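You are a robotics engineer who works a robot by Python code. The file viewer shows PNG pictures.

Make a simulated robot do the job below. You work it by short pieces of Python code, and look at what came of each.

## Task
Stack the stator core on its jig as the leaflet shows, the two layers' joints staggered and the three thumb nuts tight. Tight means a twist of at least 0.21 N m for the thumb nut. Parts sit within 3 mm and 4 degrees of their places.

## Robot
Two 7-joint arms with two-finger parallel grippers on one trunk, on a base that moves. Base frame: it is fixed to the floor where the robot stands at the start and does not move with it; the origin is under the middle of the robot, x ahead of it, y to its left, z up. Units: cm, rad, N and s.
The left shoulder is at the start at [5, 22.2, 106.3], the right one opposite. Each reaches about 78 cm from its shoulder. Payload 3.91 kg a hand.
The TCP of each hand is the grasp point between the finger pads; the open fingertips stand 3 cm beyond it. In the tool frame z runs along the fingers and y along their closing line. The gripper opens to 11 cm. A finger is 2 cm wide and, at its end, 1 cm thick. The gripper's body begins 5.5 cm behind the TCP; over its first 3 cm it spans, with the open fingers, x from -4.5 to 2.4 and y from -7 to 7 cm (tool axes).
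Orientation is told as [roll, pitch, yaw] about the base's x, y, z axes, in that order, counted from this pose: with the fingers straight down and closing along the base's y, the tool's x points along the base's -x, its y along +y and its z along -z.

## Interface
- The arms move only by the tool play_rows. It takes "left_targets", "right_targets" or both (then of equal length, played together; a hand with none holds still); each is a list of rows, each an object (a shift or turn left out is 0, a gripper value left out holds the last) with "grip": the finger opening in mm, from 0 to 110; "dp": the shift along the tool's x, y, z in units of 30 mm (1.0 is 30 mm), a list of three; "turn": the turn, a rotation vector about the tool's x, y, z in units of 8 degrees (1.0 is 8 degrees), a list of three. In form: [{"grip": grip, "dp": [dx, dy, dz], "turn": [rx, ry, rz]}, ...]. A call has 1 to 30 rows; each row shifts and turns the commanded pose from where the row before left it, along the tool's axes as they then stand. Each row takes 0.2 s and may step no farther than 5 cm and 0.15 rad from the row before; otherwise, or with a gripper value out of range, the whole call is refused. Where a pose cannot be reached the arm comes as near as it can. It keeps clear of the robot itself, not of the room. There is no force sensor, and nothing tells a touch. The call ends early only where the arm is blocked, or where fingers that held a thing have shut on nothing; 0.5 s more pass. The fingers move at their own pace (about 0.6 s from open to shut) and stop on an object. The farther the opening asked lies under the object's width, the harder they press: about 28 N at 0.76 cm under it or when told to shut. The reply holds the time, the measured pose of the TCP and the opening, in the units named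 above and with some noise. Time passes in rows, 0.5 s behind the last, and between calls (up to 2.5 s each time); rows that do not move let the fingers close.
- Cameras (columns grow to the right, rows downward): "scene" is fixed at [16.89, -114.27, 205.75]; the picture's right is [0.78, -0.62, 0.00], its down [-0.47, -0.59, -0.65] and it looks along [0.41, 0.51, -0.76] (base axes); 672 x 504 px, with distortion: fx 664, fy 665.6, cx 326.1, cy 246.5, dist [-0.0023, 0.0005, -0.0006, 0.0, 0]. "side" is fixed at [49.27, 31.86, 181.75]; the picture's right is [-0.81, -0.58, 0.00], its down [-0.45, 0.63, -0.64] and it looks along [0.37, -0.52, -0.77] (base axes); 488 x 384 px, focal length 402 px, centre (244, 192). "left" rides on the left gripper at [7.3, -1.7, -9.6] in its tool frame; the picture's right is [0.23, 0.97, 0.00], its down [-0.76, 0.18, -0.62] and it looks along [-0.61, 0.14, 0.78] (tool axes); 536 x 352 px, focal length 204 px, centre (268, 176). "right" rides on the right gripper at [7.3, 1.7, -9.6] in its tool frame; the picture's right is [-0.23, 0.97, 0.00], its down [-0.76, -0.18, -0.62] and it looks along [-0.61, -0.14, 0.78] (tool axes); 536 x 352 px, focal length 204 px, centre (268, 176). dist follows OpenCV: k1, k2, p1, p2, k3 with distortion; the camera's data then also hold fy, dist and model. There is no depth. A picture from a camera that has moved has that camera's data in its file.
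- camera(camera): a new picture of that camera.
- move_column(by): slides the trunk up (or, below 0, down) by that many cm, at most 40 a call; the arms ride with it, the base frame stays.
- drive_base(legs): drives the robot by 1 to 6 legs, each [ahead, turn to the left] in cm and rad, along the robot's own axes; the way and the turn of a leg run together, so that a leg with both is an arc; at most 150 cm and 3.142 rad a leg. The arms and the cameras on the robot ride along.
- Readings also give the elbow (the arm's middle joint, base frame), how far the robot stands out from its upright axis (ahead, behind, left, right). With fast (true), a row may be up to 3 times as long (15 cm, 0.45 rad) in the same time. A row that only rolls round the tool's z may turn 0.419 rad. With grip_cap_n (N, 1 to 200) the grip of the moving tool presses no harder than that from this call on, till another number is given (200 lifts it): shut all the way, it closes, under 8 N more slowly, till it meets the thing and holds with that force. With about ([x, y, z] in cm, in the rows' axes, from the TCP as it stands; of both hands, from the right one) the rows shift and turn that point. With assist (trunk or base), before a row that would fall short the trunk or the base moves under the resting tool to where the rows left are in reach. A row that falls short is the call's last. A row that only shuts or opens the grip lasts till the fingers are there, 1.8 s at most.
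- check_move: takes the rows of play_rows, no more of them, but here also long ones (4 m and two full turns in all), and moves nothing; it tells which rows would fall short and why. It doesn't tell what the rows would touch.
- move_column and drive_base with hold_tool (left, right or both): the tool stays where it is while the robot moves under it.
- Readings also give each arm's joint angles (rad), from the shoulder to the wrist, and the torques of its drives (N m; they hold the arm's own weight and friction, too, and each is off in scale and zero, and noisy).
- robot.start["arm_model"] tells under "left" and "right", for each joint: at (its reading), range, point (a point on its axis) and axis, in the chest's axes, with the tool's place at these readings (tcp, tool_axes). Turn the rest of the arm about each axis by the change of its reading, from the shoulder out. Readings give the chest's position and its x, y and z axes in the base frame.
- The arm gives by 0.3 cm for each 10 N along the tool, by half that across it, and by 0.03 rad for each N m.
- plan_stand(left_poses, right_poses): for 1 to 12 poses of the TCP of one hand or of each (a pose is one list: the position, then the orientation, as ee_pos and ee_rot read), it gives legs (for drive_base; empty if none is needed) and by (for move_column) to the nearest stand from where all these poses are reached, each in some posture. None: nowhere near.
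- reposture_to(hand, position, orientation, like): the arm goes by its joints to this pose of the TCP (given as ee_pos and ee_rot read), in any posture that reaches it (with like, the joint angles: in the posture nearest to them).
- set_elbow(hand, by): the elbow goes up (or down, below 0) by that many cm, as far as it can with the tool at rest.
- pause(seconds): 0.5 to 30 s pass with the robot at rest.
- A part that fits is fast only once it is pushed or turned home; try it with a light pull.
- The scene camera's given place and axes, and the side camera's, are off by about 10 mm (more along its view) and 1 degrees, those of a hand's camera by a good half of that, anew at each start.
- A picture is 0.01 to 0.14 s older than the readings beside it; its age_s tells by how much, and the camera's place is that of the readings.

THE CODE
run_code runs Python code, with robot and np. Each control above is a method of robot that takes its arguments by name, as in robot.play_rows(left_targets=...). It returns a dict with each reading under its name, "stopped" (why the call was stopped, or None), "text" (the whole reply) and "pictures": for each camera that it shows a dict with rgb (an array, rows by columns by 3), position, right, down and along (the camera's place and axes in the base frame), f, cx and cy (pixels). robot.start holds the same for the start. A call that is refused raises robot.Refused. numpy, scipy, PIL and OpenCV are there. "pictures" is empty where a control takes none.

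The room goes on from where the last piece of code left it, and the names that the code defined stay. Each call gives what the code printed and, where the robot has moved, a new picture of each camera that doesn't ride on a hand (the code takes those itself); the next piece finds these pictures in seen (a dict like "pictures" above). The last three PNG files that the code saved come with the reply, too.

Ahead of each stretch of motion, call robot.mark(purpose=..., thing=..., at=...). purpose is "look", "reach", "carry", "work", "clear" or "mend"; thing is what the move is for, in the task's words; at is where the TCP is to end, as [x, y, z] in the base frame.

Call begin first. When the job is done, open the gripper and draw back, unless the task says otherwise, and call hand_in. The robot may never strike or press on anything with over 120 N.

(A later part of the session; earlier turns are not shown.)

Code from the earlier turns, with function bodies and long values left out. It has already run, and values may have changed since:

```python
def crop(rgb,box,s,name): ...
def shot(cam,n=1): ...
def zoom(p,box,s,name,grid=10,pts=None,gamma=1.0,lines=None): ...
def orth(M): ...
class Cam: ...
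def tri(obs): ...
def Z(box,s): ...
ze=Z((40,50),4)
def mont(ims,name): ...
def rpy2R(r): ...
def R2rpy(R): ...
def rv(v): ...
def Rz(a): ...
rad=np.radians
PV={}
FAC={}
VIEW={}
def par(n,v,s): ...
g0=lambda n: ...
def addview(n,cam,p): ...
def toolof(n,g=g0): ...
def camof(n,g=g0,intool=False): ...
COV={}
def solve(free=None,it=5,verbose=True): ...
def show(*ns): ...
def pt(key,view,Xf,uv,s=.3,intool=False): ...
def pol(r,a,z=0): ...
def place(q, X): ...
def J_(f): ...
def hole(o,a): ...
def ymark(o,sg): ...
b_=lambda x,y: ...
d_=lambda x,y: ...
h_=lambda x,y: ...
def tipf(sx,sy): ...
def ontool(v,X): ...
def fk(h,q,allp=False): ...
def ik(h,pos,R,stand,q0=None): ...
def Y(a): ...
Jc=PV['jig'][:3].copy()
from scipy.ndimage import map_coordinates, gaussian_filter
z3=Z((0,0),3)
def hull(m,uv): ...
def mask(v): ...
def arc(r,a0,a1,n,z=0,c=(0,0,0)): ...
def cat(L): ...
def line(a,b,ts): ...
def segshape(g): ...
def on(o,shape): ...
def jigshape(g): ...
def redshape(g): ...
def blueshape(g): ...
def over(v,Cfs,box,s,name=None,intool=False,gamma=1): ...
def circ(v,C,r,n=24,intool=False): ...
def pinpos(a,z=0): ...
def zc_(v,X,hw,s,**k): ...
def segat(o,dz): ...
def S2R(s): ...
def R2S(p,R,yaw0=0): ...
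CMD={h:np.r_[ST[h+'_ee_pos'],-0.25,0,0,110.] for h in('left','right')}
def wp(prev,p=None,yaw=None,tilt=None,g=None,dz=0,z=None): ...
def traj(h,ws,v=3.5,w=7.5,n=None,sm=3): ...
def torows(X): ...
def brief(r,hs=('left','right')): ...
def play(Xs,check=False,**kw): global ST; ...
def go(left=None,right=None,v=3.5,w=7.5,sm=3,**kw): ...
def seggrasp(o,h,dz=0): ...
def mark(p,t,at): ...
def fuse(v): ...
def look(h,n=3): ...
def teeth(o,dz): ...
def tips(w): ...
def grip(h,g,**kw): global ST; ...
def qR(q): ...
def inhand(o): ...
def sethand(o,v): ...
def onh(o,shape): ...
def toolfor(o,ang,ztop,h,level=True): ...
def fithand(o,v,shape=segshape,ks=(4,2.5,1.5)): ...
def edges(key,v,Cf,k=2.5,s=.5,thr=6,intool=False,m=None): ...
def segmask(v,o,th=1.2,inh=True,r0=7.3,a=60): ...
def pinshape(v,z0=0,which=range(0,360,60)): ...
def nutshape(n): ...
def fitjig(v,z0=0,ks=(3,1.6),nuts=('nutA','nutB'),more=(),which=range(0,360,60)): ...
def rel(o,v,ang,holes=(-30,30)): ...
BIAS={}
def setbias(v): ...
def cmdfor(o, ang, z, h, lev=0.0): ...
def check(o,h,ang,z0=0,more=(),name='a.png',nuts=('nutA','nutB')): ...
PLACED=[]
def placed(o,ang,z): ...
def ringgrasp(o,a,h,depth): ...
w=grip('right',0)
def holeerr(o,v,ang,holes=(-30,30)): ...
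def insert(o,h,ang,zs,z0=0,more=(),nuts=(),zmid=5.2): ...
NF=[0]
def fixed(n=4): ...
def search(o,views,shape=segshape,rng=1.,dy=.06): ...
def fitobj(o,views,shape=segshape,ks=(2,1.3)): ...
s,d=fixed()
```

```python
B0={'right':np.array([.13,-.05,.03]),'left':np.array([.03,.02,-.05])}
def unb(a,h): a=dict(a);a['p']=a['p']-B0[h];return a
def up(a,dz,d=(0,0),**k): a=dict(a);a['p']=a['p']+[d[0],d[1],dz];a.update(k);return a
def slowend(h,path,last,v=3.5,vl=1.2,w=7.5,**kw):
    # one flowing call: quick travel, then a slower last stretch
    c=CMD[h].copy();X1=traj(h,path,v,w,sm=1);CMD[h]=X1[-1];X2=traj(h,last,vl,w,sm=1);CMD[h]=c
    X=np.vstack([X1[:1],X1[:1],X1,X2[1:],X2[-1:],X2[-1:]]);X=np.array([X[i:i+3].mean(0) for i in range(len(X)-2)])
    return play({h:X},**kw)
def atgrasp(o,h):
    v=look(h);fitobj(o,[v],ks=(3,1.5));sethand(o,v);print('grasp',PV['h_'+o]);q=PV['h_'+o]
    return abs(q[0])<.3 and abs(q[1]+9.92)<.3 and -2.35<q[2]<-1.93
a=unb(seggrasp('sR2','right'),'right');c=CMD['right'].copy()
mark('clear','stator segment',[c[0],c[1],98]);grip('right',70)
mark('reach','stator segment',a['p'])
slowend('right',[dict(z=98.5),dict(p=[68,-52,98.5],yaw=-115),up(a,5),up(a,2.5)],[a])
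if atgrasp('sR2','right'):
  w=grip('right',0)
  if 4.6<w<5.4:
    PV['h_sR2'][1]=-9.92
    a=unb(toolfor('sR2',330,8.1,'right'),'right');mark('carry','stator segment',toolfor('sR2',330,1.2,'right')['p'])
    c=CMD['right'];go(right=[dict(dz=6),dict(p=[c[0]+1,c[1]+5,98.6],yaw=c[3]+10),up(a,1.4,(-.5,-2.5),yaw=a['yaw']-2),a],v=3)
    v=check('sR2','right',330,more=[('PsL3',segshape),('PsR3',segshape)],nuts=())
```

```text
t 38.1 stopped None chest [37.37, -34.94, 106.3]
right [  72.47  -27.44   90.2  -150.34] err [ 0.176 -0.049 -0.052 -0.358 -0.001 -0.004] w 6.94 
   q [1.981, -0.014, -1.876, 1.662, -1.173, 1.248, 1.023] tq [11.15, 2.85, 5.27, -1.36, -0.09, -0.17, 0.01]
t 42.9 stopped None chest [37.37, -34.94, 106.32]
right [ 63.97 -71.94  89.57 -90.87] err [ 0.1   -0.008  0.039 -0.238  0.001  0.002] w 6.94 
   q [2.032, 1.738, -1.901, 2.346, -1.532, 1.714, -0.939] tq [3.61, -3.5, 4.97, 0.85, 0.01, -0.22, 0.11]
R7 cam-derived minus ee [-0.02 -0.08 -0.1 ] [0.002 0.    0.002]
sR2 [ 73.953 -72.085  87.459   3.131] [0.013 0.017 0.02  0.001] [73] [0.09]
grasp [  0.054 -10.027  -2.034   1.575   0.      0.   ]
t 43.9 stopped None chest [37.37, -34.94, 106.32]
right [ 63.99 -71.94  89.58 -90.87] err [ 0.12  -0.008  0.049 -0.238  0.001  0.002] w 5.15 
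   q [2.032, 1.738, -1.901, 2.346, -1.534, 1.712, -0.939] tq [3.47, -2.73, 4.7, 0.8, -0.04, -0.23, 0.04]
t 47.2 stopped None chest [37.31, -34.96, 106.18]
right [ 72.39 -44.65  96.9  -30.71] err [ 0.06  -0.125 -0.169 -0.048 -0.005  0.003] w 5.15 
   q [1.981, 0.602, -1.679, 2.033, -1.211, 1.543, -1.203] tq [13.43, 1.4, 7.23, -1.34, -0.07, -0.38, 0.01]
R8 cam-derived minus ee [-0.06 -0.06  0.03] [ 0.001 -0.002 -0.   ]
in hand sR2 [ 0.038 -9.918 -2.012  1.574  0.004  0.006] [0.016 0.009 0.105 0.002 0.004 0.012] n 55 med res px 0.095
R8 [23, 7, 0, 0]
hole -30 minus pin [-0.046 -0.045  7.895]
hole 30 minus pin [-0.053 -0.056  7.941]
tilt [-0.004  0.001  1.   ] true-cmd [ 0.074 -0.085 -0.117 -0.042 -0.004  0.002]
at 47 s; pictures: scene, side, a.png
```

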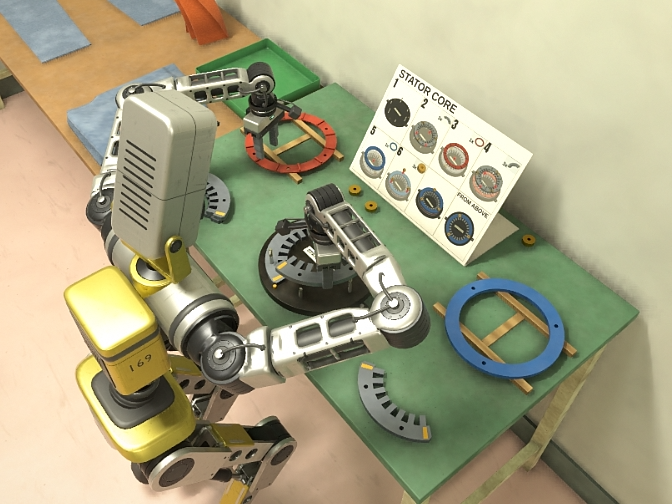

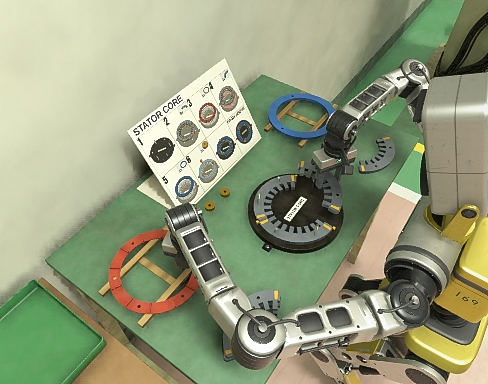

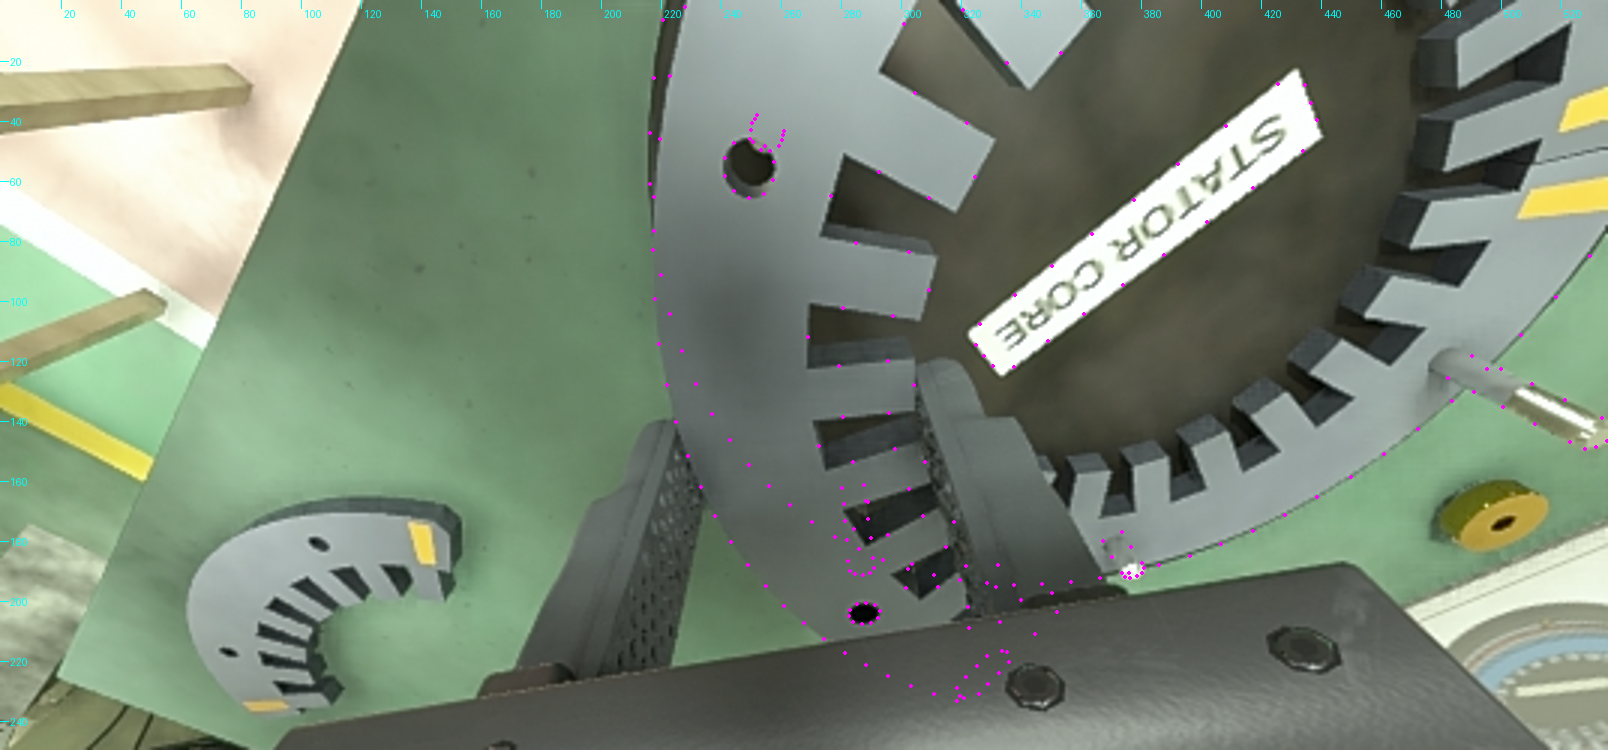

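```python
def fitjig(v,z0=0,ks=(3,1.6),nuts=('nutA','nutB'),more=(),which=range(0,360,60)):
    V=VIEW[v];m0=mask(v)|V.get('hm0',0)
    for k in ks:
        n=[edges(v+'jige',v,on('jig',jigshape),k,thr=4),edges(v+'pine',v,on('jig',pinshape(v,z0,which)),min(k,2),s=.7,thr=5,m=m0)]+[edges(v+x+'e',v,nutshape(x),min(k,2)) for x in nuts]+[edges(v+o+'e',v,on(o,sh),k,m=m0|V.get('m_'+o,0)) for o,sh in more]
        solve(['v_'+v]+[o for o,sh in more],it=2,verbose=False)
    print(v,n)
def check(o,h,ang,z0=0,more=(),name='a.png',nuts=()):
    v=look(h)
    for k in [k for k in FAC if k.endswith(o+'h')]: del FAC[k]
    fithand(o,v);VIEW[v]['hm']=VIEW[v]['hm0']=segmask(v,o)
    for x in PLACED: VIEW[v]['hm']=VIEW[v]['hm']|segmask(v,x,inh=False)
    fitjig(v,z0,more=more,nuts=nuts);rel(o,v,ang);setbias(v)
    c=camof(v);zoom(VIEW[v]['p'],(0,0,536,250),2,name,pts=np.vstack([camof(v,intool=True).proj(onh(o,segshape)(g0)[0]),c.proj(on('jig',jigshape)(g0)[0]),c.proj(on('jig',pinshape(v,z0))(g0)[0])]),grid=50,gamma=.8)
    return v
VIEW['R8']['hm0']=segmask('R8','sR2');VIEW['R4']['hm0']=segmask('R4','sR3')
mo=[('PsL3',segshape),('PsR3',segshape)]
fitjig('R4',more=mo[:1],nuts=());fitjig('R8',1.2,more=mo,nuts=('nutA',));solve(it=2);show('PsL3','PsR3','jig');rel('sR2','R8',330);setbias('R8')
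v=insert('sR2','right',330,1.2,1.2,mo)
```

```text
R4 [32, 14, 16]
R8 [23, 11, 0, 67, 14]
cost 463.5 n 3607 step 0.0071
PsL3 [77.4342, -36.0606, 88.2499, -0.0069, 0.0007, 0.002] +- [0.021, 0.031, 0.061, 0.002, 0.003, 0.005]
PsR3 [77.4485, -36.047, 88.215, 2.084, -0.0029, -0.0026] +- [0.049, 0.028, 0.165, 0.004, 0.013, 0.021]
jig [77.4627, -36.0213, 86.9681, -1.5782] +- [0.015, 0.016, 0.047, 0.001]
hole -30 minus pin [-0.041 -0.036  7.891]
hole 30 minus pin [-0.047 -0.047  7.932]
tilt [-0.004  0.001  1.   ] true-cmd [ 0.069 -0.087 -0.11  -0.046 -0.004  0.002]
t 48.3 stopped None chest [37.28, -34.95, 106.18]
right [ 72.54 -44.49  95.5  -30.71] err [ 0.168 -0.007  0.043 -0.116 -0.005  0.003] w 5.15 
   q [1.953, 0.604, -1.696, 2.047, -1.246, 1.517, -1.197] tq [13.15, 1.88, 7.33, -2.14, -0.64, -0.34, 0.0]
R9 cam-derived minus ee [-0.29 -0.15 -0.04] [ 0. -0. -0.]
in hand sR2 [ 0.04  -9.922 -2.024  1.575  0.004  0.006] [0.016 0.009 0.108 0.002 0.004 0.013] n 56 med res px 0.095
R9 [26, 6, 60, 9]
hole -30 minus pin [0.024 0.021 6.449]
hole 30 minus pin [0.014 0.003 6.492]
tilt [-0.004  0.002  1.   ] true-cmd [ 0.09  -0.073  0.06  -0.158 -0.004  0.002]
t 50.6 stopped None chest [37.31, -34.94, 106.32]
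right [ 72.46 -44.46  90.27 -30.6 ] err [ 0.108  0.035  0.084 -0.106  0.     0.004] w 5.15 
   q [1.859, 0.606, -1.778, 2.086, -1.381, 1.419, -1.169] tq [12.69, 1.43, 6.54, -1.11, -0.72, -0.22, 0.05]
R10 cam-derived minus ee [ 0.03 -0.25  0.02] [ 0.001 -0.002 -0.002]
in hand sR2 [ 0.036 -9.923 -2.047  1.572  0.006 -0.002] [0.015 0.009 0.087 0.002 0.004 0.01 ] n 60 med res px 0.115
R10 [26, 0, 14, 0]
hole -30 minus pin [ 0.018 -0.002  1.252]
hole 30 minus pin [ 0.001 -0.032  1.278]
tilt [-0.001  0.004  1.   ] true-cmd [ 0.121 -0.113  0.078 -0.191  0.001  0.004]
at 51 s; pictures: scene, side, a.png, b.png
```

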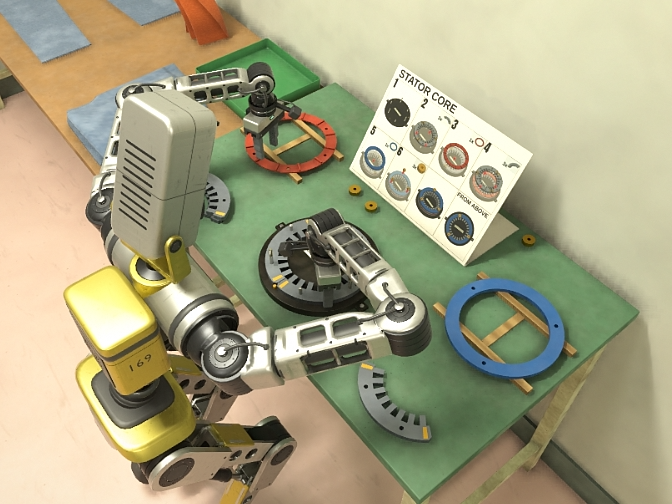

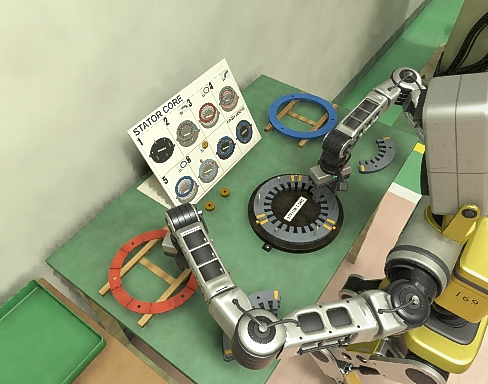

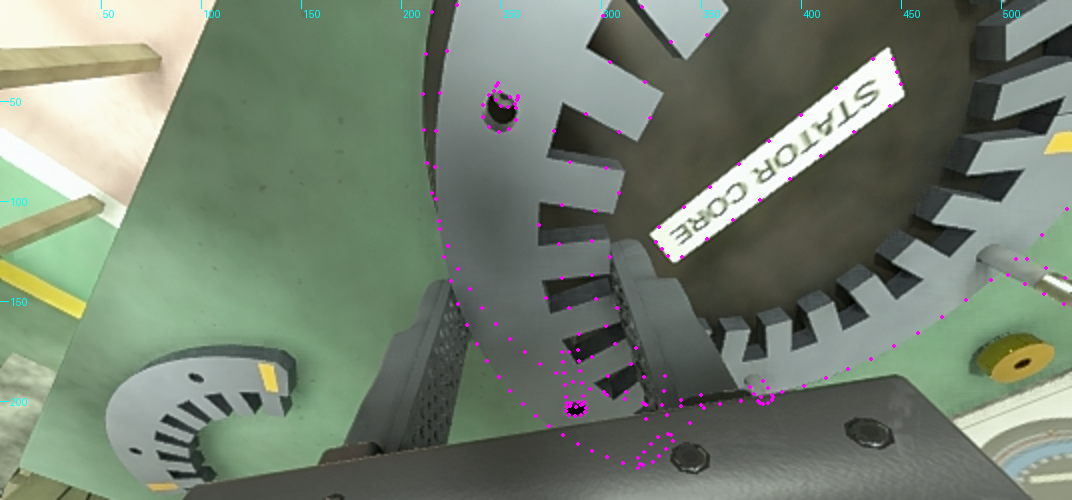

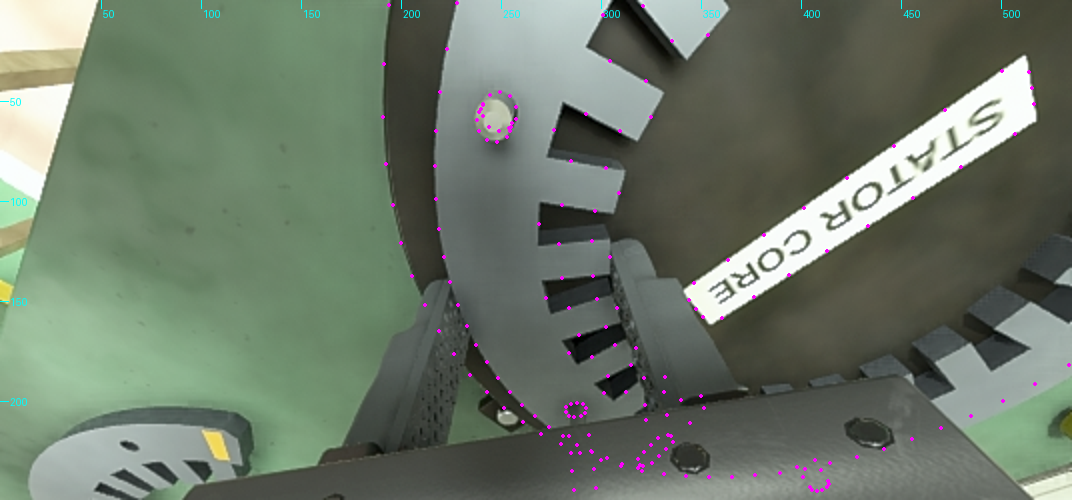

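```python
placed('sR2',330,1.25)
s,d=fixed()
par('sR1',PV['sR2']-[0,0,1.2,0],[2,2,.1,.2]);search('sR1',[s,d]);fitobj('sR1',[s,d]);fitobj('sR1',[s,d,'R8'])
a=unb(seggrasp('sR1','right'),'right');c=CMD['right'].copy()
mark('clear','stator segment',[c[0],c[1],98]);grip('right',70)
mark('reach','stator segment',a['p'])
slowend('right',[dict(z=97.5),dict(p=[69,-53,98],yaw=-48),up(a,5),up(a,2.5)],[a])
print(atgrasp('sR1','right'))
c=camof('L8')
for uv in [(762,262),(700,378),(735,178),(645,350),(905,0),(855,103)]: print(c.atz(z3(*uv),86.55))
c=camof('D0')
for uv in [(413,1100),(392,1087),(684,795),(664,785)]: print(c.atz(ze(*uv),86.55))
show('red')
def ribs(z): return lambda g:(place(g('red'),np.vstack([np.array([[r,s*.2,z] for r in(9.6,12.4) for s in(1,-1)])@Rz(rad(a)).T for a in range(15,360,30)])),None)
def rin(z): return lambda g:(place(g('red'),pol(9.58,np.arange(0,360,3),z)),None)
mont([over('L8',[ribs(0),ribs(.3),rin(0),rin(-.2)],(0,80,90,180),9),over('L3',[ribs(0),ribs(.3)],(40,110,120,200),9)],'a.png')
s,d=fixed();mont([zoom(VIEW[s]['p'],(250,200,390,325),6,None),zoom(VIEW[d]['p'],(240,165,352,260),7,None)],'b.png')
```

```text
sR1 [ 74.248 -72.83   86.242   3.097] [0.014 0.021 0.022 0.002] [118, 118] [0.09, 0.095]
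sR1 [ 74.249 -72.817  86.226   3.098] [0.013 0.017 0.02  0.001] [119, 118, 118] [0.095, 0.1, 0.09]
t 51.1 stopped None chest [37.31, -34.93, 106.32]
right [ 72.49 -44.44  90.07 -30.71] err [ 0.138  0.055 -0.116 -0.221  0.001 -0.003] w 6.95 
   q [1.859, 0.604, -1.78, 2.091, -1.389, 1.417, -1.162] tq [11.45, 0.21, 5.08, 0.11, -0.1, -0.15, 0.07]
t 54.8 stopped None chest [37.3, -34.94, 106.22]
right [ 64.41 -72.46  88.36 -92.53] err [ 0.231 -0.122  0.064 -0.062  0.004  0.002] w 6.95 
   q [1.986, 1.74, -1.902, 2.323, -1.564, 1.674, -0.937] tq [3.34, -2.44, 4.68, 0.93, -0.12, -0.29, 0.02]
R11 cam-derived minus ee [-0.19 -0.08 -0.  ] [-0.     0.     0.001]
sR1 [ 74.248 -72.823  86.225   3.098] [0.007 0.014 0.01  0.001] [73] [0.1]
grasp [ 0.119 -9.932 -2.143  1.57   0.     0.   ]
True
[89.924 -3.2   86.55 ]
[89.834  0.72  86.55 ]
[91.504 -4.568 86.55 ]
[91.607  0.799 86.55 ]
[90.014 -9.549 86.55 ]
[89.86  -7.459 86.55 ]
[89.965 15.498 86.55 ]
[91.583 15.647 86.55 ]
[ 89.757 -10.91   86.55 ]
[ 91.393 -10.748  86.55 ]
red [97.7477, 2.3391, 86.7077, -1.2297] +- [0.029, 0.031, 0.052, 0.001]
at 55 s; pictures: scene, side, a.png, b.png
```

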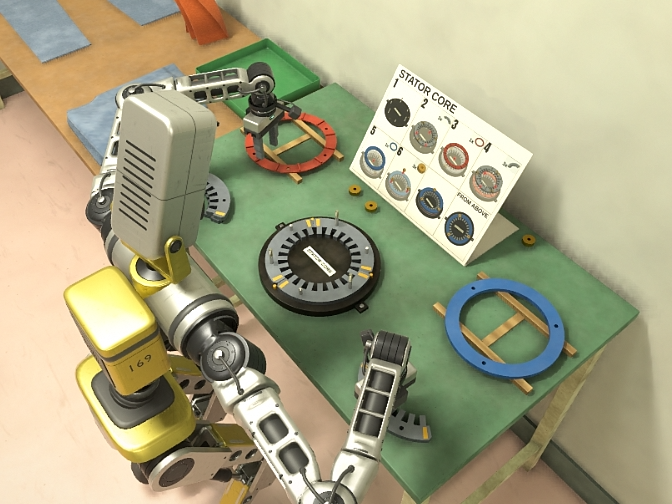

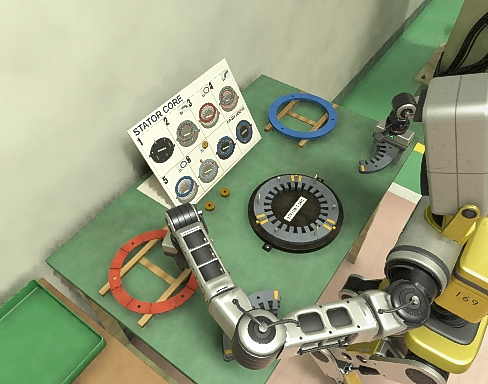

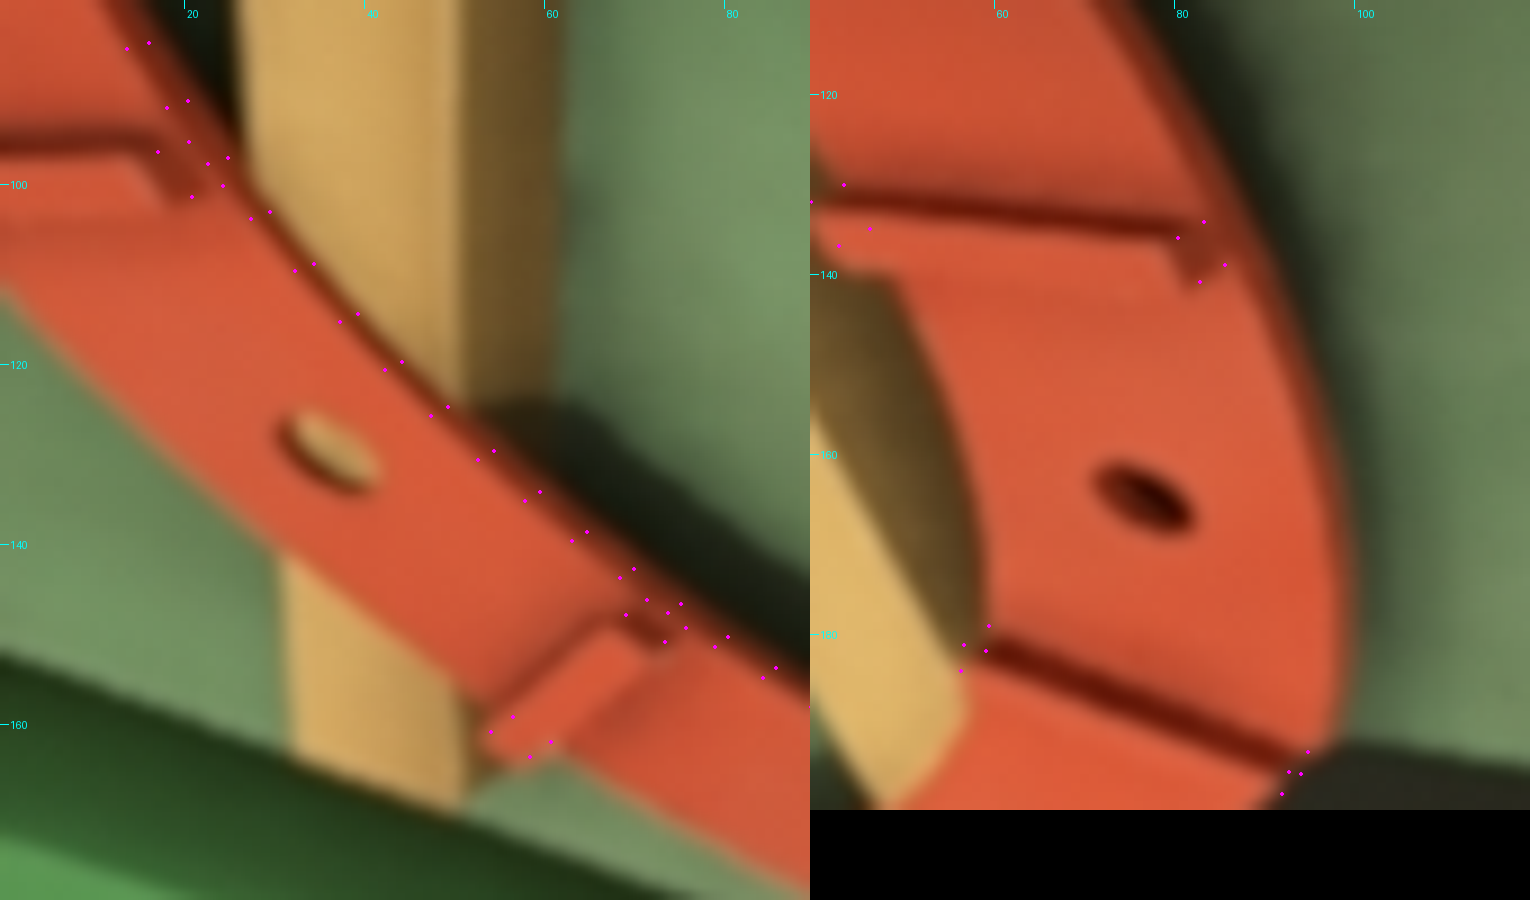

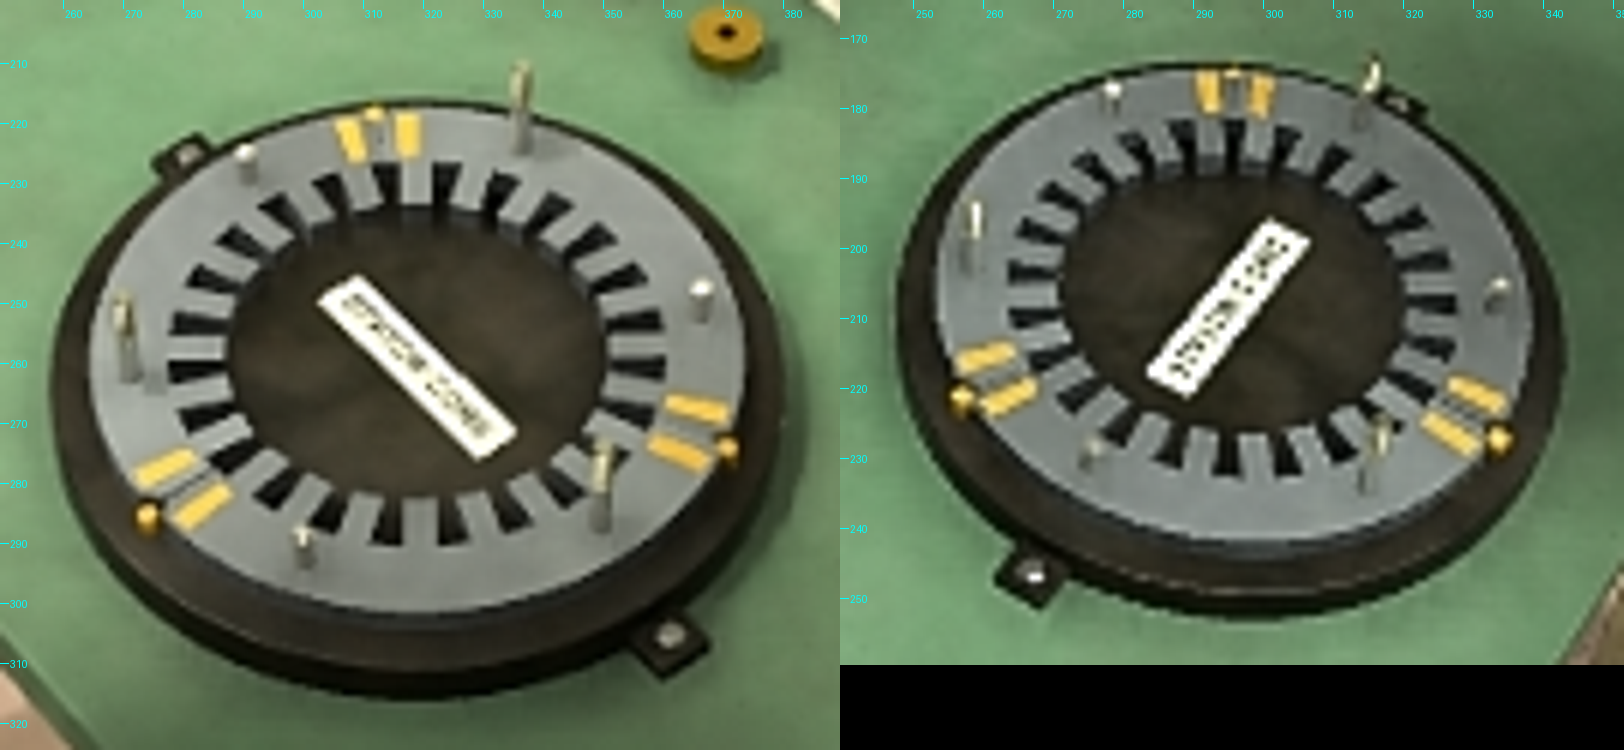

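```python
setbias('L8');print(BIAS['left'])
def unb2(a,h): a=dict(a);a['p']=a['p']-BIAS[h][:3];a['yaw']-=BIAS[h][3];return a
a=ringgrasp('red',255,'left',.5);mark('reach','red ring',a['p'])
go([up(unb2(a,'left'),1.4,g=35,tilt=[.003,0])],v=1.2,sm=2)
v=look('left');fitobj('red',[v],redshape,ks=(3,1.5));sethand('red',v);setbias(v);print(PV['h_red'],BIAS['left'])
over(v,[on('red',redshape)],(0,0,400,250),3,'a.png')
```

```text
[ 0.085  0.095 -0.048 -0.065 -0.006 -0.001]
t 56.1 stopped None chest [37.3, -34.94, 106.22]
left [86.7   1.26 90.6  94.65] err [ 0.033 -0.11  -0.055  0.044 -0.004 -0.001] w 3.52 
   q [1.789, 1.012, -1.777, 1.445, -1.452, 1.564, -1.066] tq [11.92, -0.92, 5.6, -0.16, -0.08, -0.03, 0.08]
L9 cam-derived minus ee [0.11 0.02 0.1 ] [-0.001  0.001 -0.001]
red [97.749  2.34  86.707 -1.229] [0.007 0.008 0.009 0.001] [41] [0.105]
[-0.18  11.057 -3.969  0.261  0.     0.   ] [ 0.075 -0.092  0.023 -0.006 -0.004  0.   ]
at 56 s; pictures: scene, side, a.png
```

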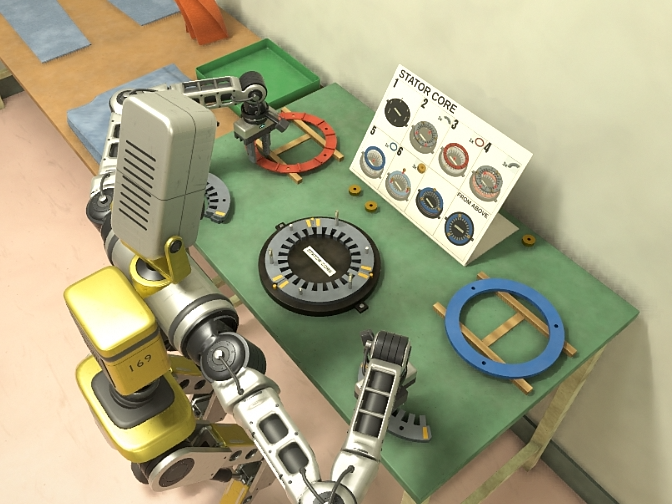

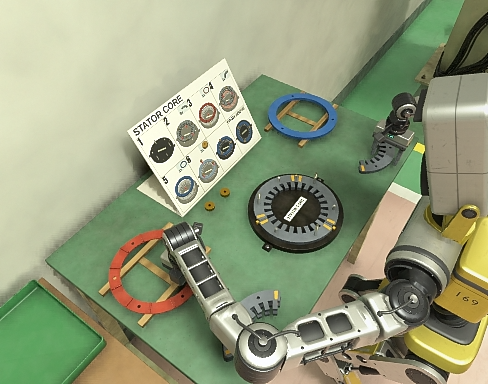

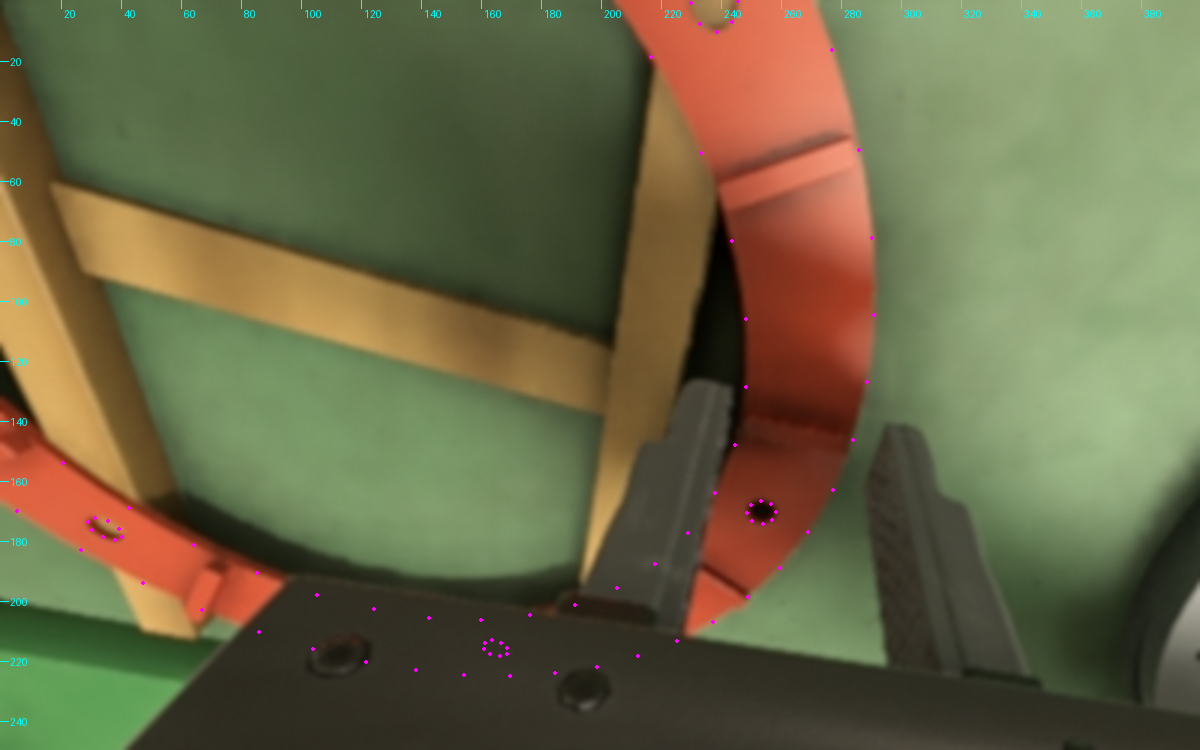

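```python
a=ringgrasp('red',255,'left',.55)
go([unb2(a,'left')],v=.6,sm=1)
v=look('left');fitobj('red',[v],redshape,ks=(3,1.5));sethand('red',v);print(PV['h_red'])
if PV['h_red'][2]>-2.62:
    w=grip('left',0)
    mark('carry','red ring',Jc+pol(11,164.5,4))
    go([dict(dz=4)],v=1.3,sm=2)
    v=look('left');fithand('red',v,redshape,ks=(5,3,1.5))
    over(v,[onh('red',redshape)],(0,0,400,250),3,'a.png',intool=True)
```

```text
t 57.2 stopped None chest [37.3, -34.95, 106.24]
left [86.74  1.4  89.19 94.65] err [ 0.061 -0.154  0.056  0.082 -0.004 -0.001] w 3.52 
   q [1.785, 1.012, -1.824, 1.447, -1.449, 1.517, -1.068] tq [11.97, -0.86, 5.8, -0.44, -0.09, -0.07, 0.07]
L10 cam-derived minus ee [0.11 0.11 0.06] [ 0.001  0.002 -0.001]
red [97.749  2.34  86.706 -1.229] [0.005 0.006 0.007 0.001] [36] [0.11]
[-0.006 11.023 -2.522  0.261  0.     0.   ]
t 57.7 stopped None chest [37.3, -34.94, 106.24]
left [86.75  1.4  89.18 94.65] err [ 0.071 -0.154  0.046  0.082 -0.004 -0.001] w 2.98 
   q [1.785, 1.014, -1.822, 1.447, -1.449, 1.517, -1.068] tq [11.98, -0.77, 5.63, -0.45, -0.06, -0.04, 0.11]
t 59.9 stopped None chest [37.31, -34.94, 106.24]
left [86.76  1.48 93.11 94.77] err [ 0.081 -0.074 -0.024  0.197 -0.001  0.003] w 2.97 
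   q [1.848, 1.005, -1.789, 1.429, -1.429, 1.614, -1.075] tq [12.25, -2.24, 6.16, -0.82, -0.09, -0.14, 0.09]
L11 cam-derived minus ee [-0.02  0.11  0.05] [ 0.002  0.    -0.001]
in hand red [-0.007 10.987 -2.569  0.261  0.001  0.006] [0.013 0.011 0.044 0.001 0.002 0.008] n 35 med res px 0.145
at 60 s; pictures: scene, side, a.png
```

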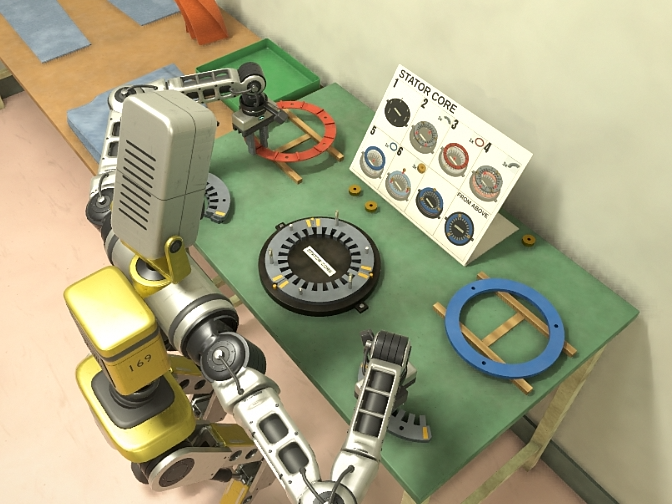

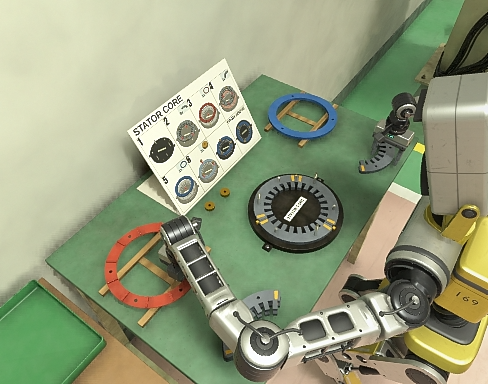

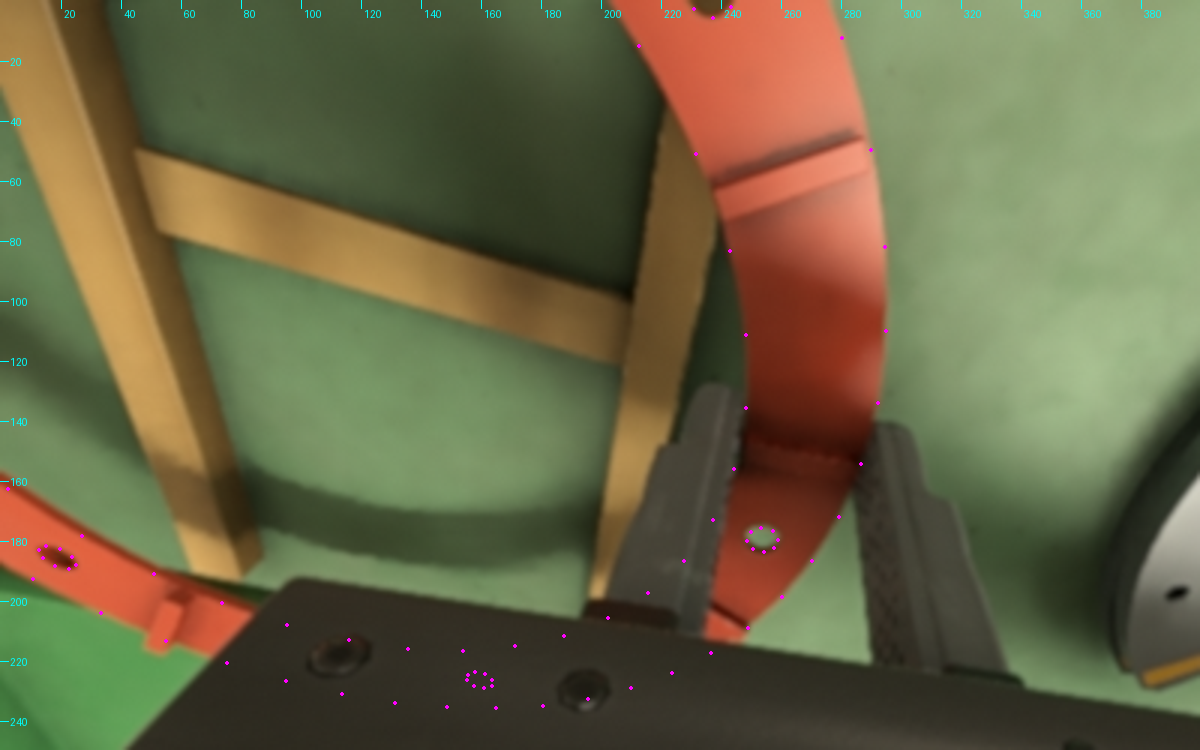

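```python
a=toolfor('red',0,7.1,'left');a['tilt']=CMD['left'][4:6];a=unb(a,'left');print(a)
c=CMD['left'];path=[dict(p=[c[0]-5,c[1]-5,98]),up(a,1.6,(1,2),yaw=a['yaw']+1),a]
go(path,v=3,check=True);go(path,v=3)
def redfine(g): d=g('redd');return cat([arc(d[0],0,357.5,144),arc(d[1],0,357.5,144)]+[arc(d[2],0,330,12,0,pol(g('Rb')[0],a)) for a in range(0,360,60)])
_a=np.r_[np.arange(0,360,2.5),np.arange(0,360,2.5)];_k=np.r_[np.abs(_a%30-15)>4,np.ones(72,bool)]
def redf(g): P,Q=redfine(g);return P[_k],Q[_k]
def held(o,v,shape):
    def f(g):
        t,R=toolof(v,g);return tuple(X@R.T+t for X in onh(o,shape)(g))
    return f
def ringcheck(o,h,ang,shape,z0,more,th,fx=True):
    v=look(h)
    for k in [k for k in FAC if k.endswith(o+'h')]: del FAC[k]
    fithand(o,v,shape);V=VIEW[v];V['hm']=V['hm0']=segmask(v,o,th,r0=9.4,a=180)
    for x in PLACED: V['hm']=V['hm']|segmask(v,x,inh=False)
    fitjig(v,z0,more=more,nuts=());rel(o,v,ang,(0,120,240))
    if fx:
        s,d=fixed()
        for k in (1.5,1.2):
            n=[edges(x+o+'h',x,held(o,v,shape),k,s=.8) for x in(s,d)];solve(['h_'+o,'v_'+v],it=2,verbose=False)
        print(n,PV['h_'+o]);rel(o,v,ang,(0,120,240))
        mont([over(s,[held(o,v,shape)],(250,185,390,325),6),over(d,[held(o,v,shape)],(240,150,360,260),7)],'b.png')
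    setbias(v);c=camof(v)
    zoom(V['p'],(0,0,536,250),3,'a.png',pts=np.vstack([camof(v,intool=True).proj(onh(o,shape)(g0)[0]),c.proj(on('jig',jigshape)(g0)[0]),c.proj(on('jig',pinshape(v,z0))(g0)[0])]+[c.proj(on(x,sh)(g0)[0]) for x,sh in more]),grid=50,gamma=.8)
    return v
mo=[(x,segshape) for x in PLACED]
for x in PLACED: fitobj(x,[s,d])
v=ringcheck('red','left',0,redf,1.2,mo,.2)
```

```text
{'p': array([ 66.84 , -33.117,  96.681]), 'yaw': np.float64(74.61506415003475), 'tilt': array([0.003, 0.   ])}
17 every row is in reach
t 63.8 stopped None chest [37.25, -34.91, 106.12]
left [ 66.77 -33.11  96.55  74.71] err [-0.07   0.007 -0.131  0.099  0.001  0.001] w 2.97 
   q [1.995, 0.349, -1.625, 2.079, -1.176, 1.468, -0.134] tq [10.27, 1.6, 5.04, -2.26, -0.27, -0.08, 0.09]
PsL3 [ 77.438 -36.05   88.217  -0.008  -0.001  -0.002] [0.008 0.015 0.022 0.002 0.002 0.002] [113, 115] [0.1, 0.1]
PsR3 [ 77.463 -36.041  88.229   2.083  -0.      0.001] [0.019 0.011 0.051 0.002 0.002 0.007] [116, 115] [0.1, 0.1]
PsR2 [ 77.528 -36.064  88.203   4.179   0.001  -0.003] [0.021 0.017 0.07  0.002 0.003 0.008] [116, 114] [0.1, 0.095]
L12 cam-derived minus ee [ 0.08 -0.01 -0.06] [-0.002 -0.001  0.004]
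in hand red [-0.008 10.986 -2.56   0.261 -0.001  0.006] [0.01  0.007 0.027 0.001 0.001 0.005] n 73 med res px 0.14
L12 [28, 13, 67, 50, 8]
hole 0 minus pin [-0.035  0.037  6.982]
hole 120 minus pin [-0.09   0.068  7.159]
hole 240 minus pin [-0.091  0.005  7.13 ]
tilt [-0.002 -0.01   1.   ] true-cmd [-0.059 -0.008 -0.072  0.202  0.001 -0.002]
[245, 247] [ 0.    10.988 -2.539  0.261 -0.     0.003]
hole 0 minus pin [-0.039  0.024  7.04 ]
hole 120 minus pin [-0.09   0.053  7.175]
hole 240 minus pin [-0.091 -0.006  7.141]
tilt [-0.002 -0.007  1.   ] true-cmd [-0.06  -0.014 -0.064  0.207  0.001 -0.002]
at 64 s; pictures: scene, side, b.png, a.png
```

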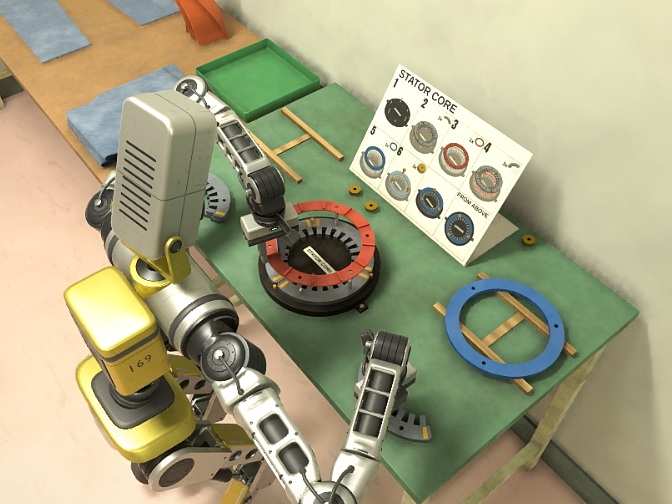

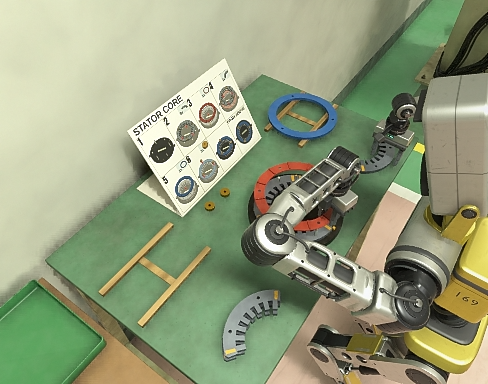

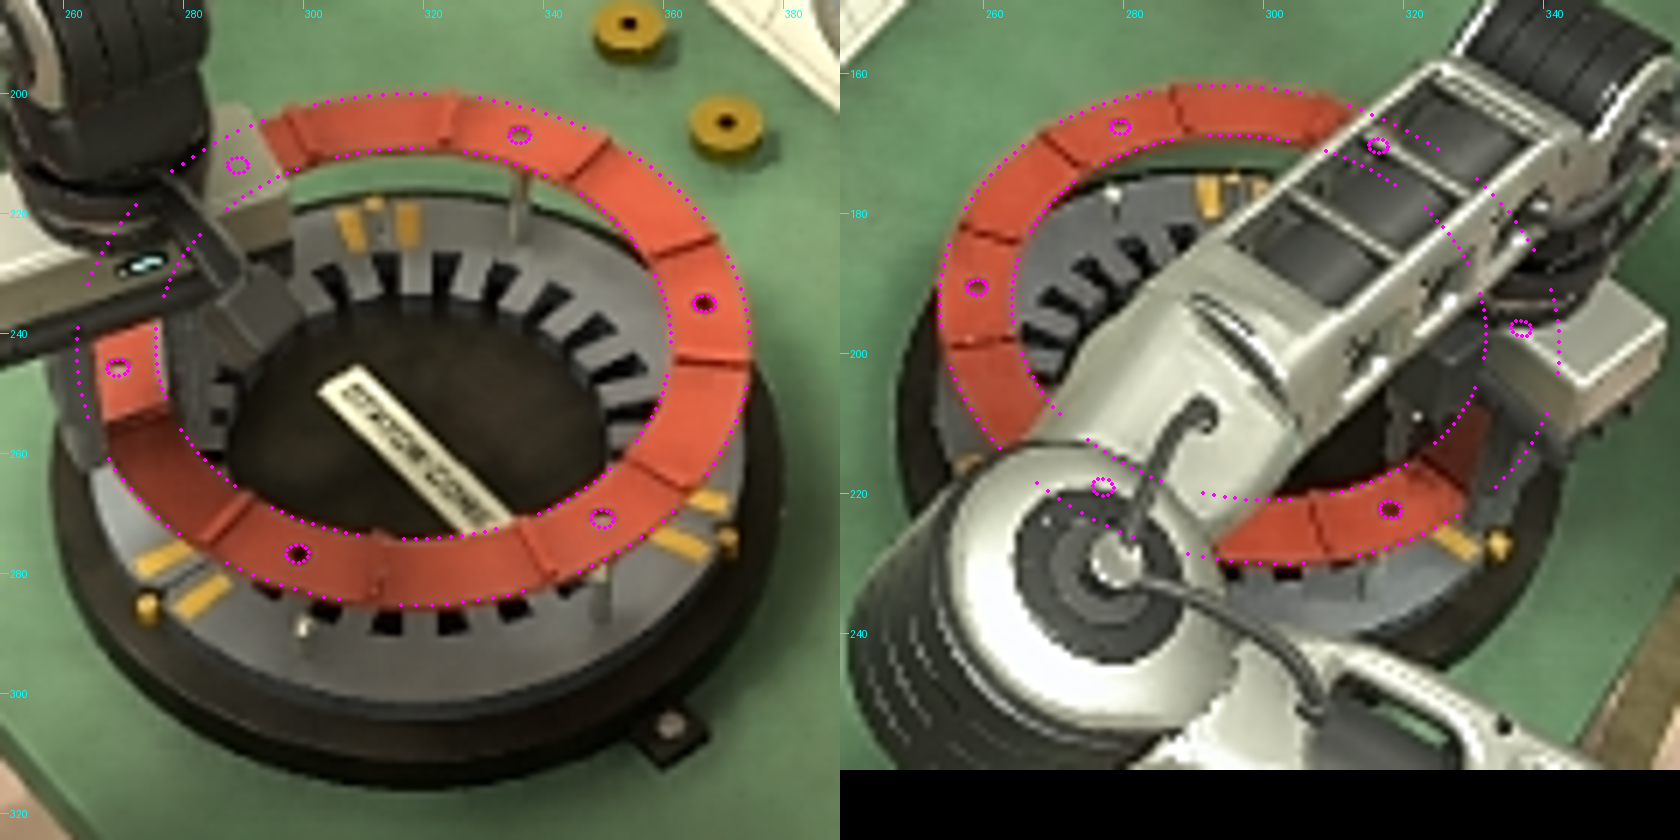

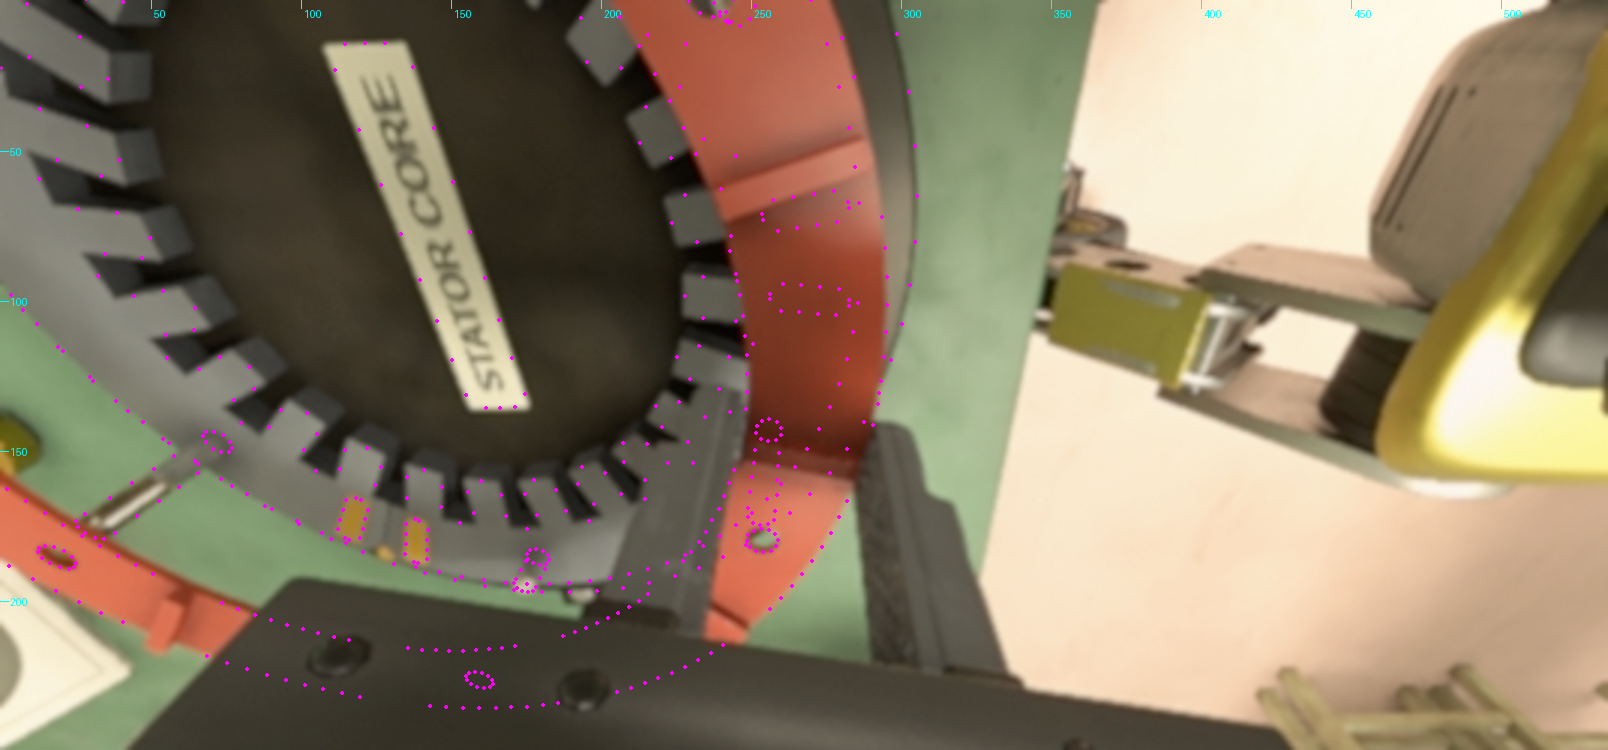

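```python
go([cmdfor('red',0,6.6,'left',.7),cmdfor('red',0,5.2,'left',.7)],v=.4,sm=1)
v=ringcheck('red','left',0,redf,1.2,mo,.2)
```

```text
t 65.0 stopped None chest [37.26, -34.91, 106.12]
left [ 66.8  -33.03  94.61  74.37] err [-0.125  0.066 -0.151 -0.068  0.003 -0.003] w 2.97 
   q [1.96, 0.353, -1.656, 2.101, -1.229, 1.435, -0.129] tq [10.64, 1.11, 5.34, -1.7, -0.23, -0.03, 0.08]
L13 cam-derived minus ee [ 0.13 -0.02  0.04] [0.002 0.    0.001]
in hand red [ 0.024 10.997 -2.535  0.257 -0.001  0.002] [0.014 0.008 0.028 0.002 0.002 0.005] n 67 med res px 0.135
L13 [30, 4, 50, 34, 9]
hole 0 minus pin [-0.126  0.018  5.094]
hole 120 minus pin [ 0.009 -0.062  5.178]
hole 240 minus pin [0.011 0.095 5.155]
tilt [-0.001 -0.004  1.   ] true-cmd [-0.086  0.073 -0.129 -0.074  0.004 -0.003]
[253, 247] [ 0.025 10.996 -2.517  0.257 -0.001 -0.001]
hole 0 minus pin [-0.126  0.017  5.149]
hole 120 minus pin [ 0.008 -0.063  5.18 ]
hole 240 minus pin [0.01  0.094 5.159]
tilt [-0.001 -0.001  1.   ] true-cmd [-0.086  0.073 -0.126 -0.071  0.004 -0.003]
at 65 s; pictures: scene, side, b.png, a.png
```

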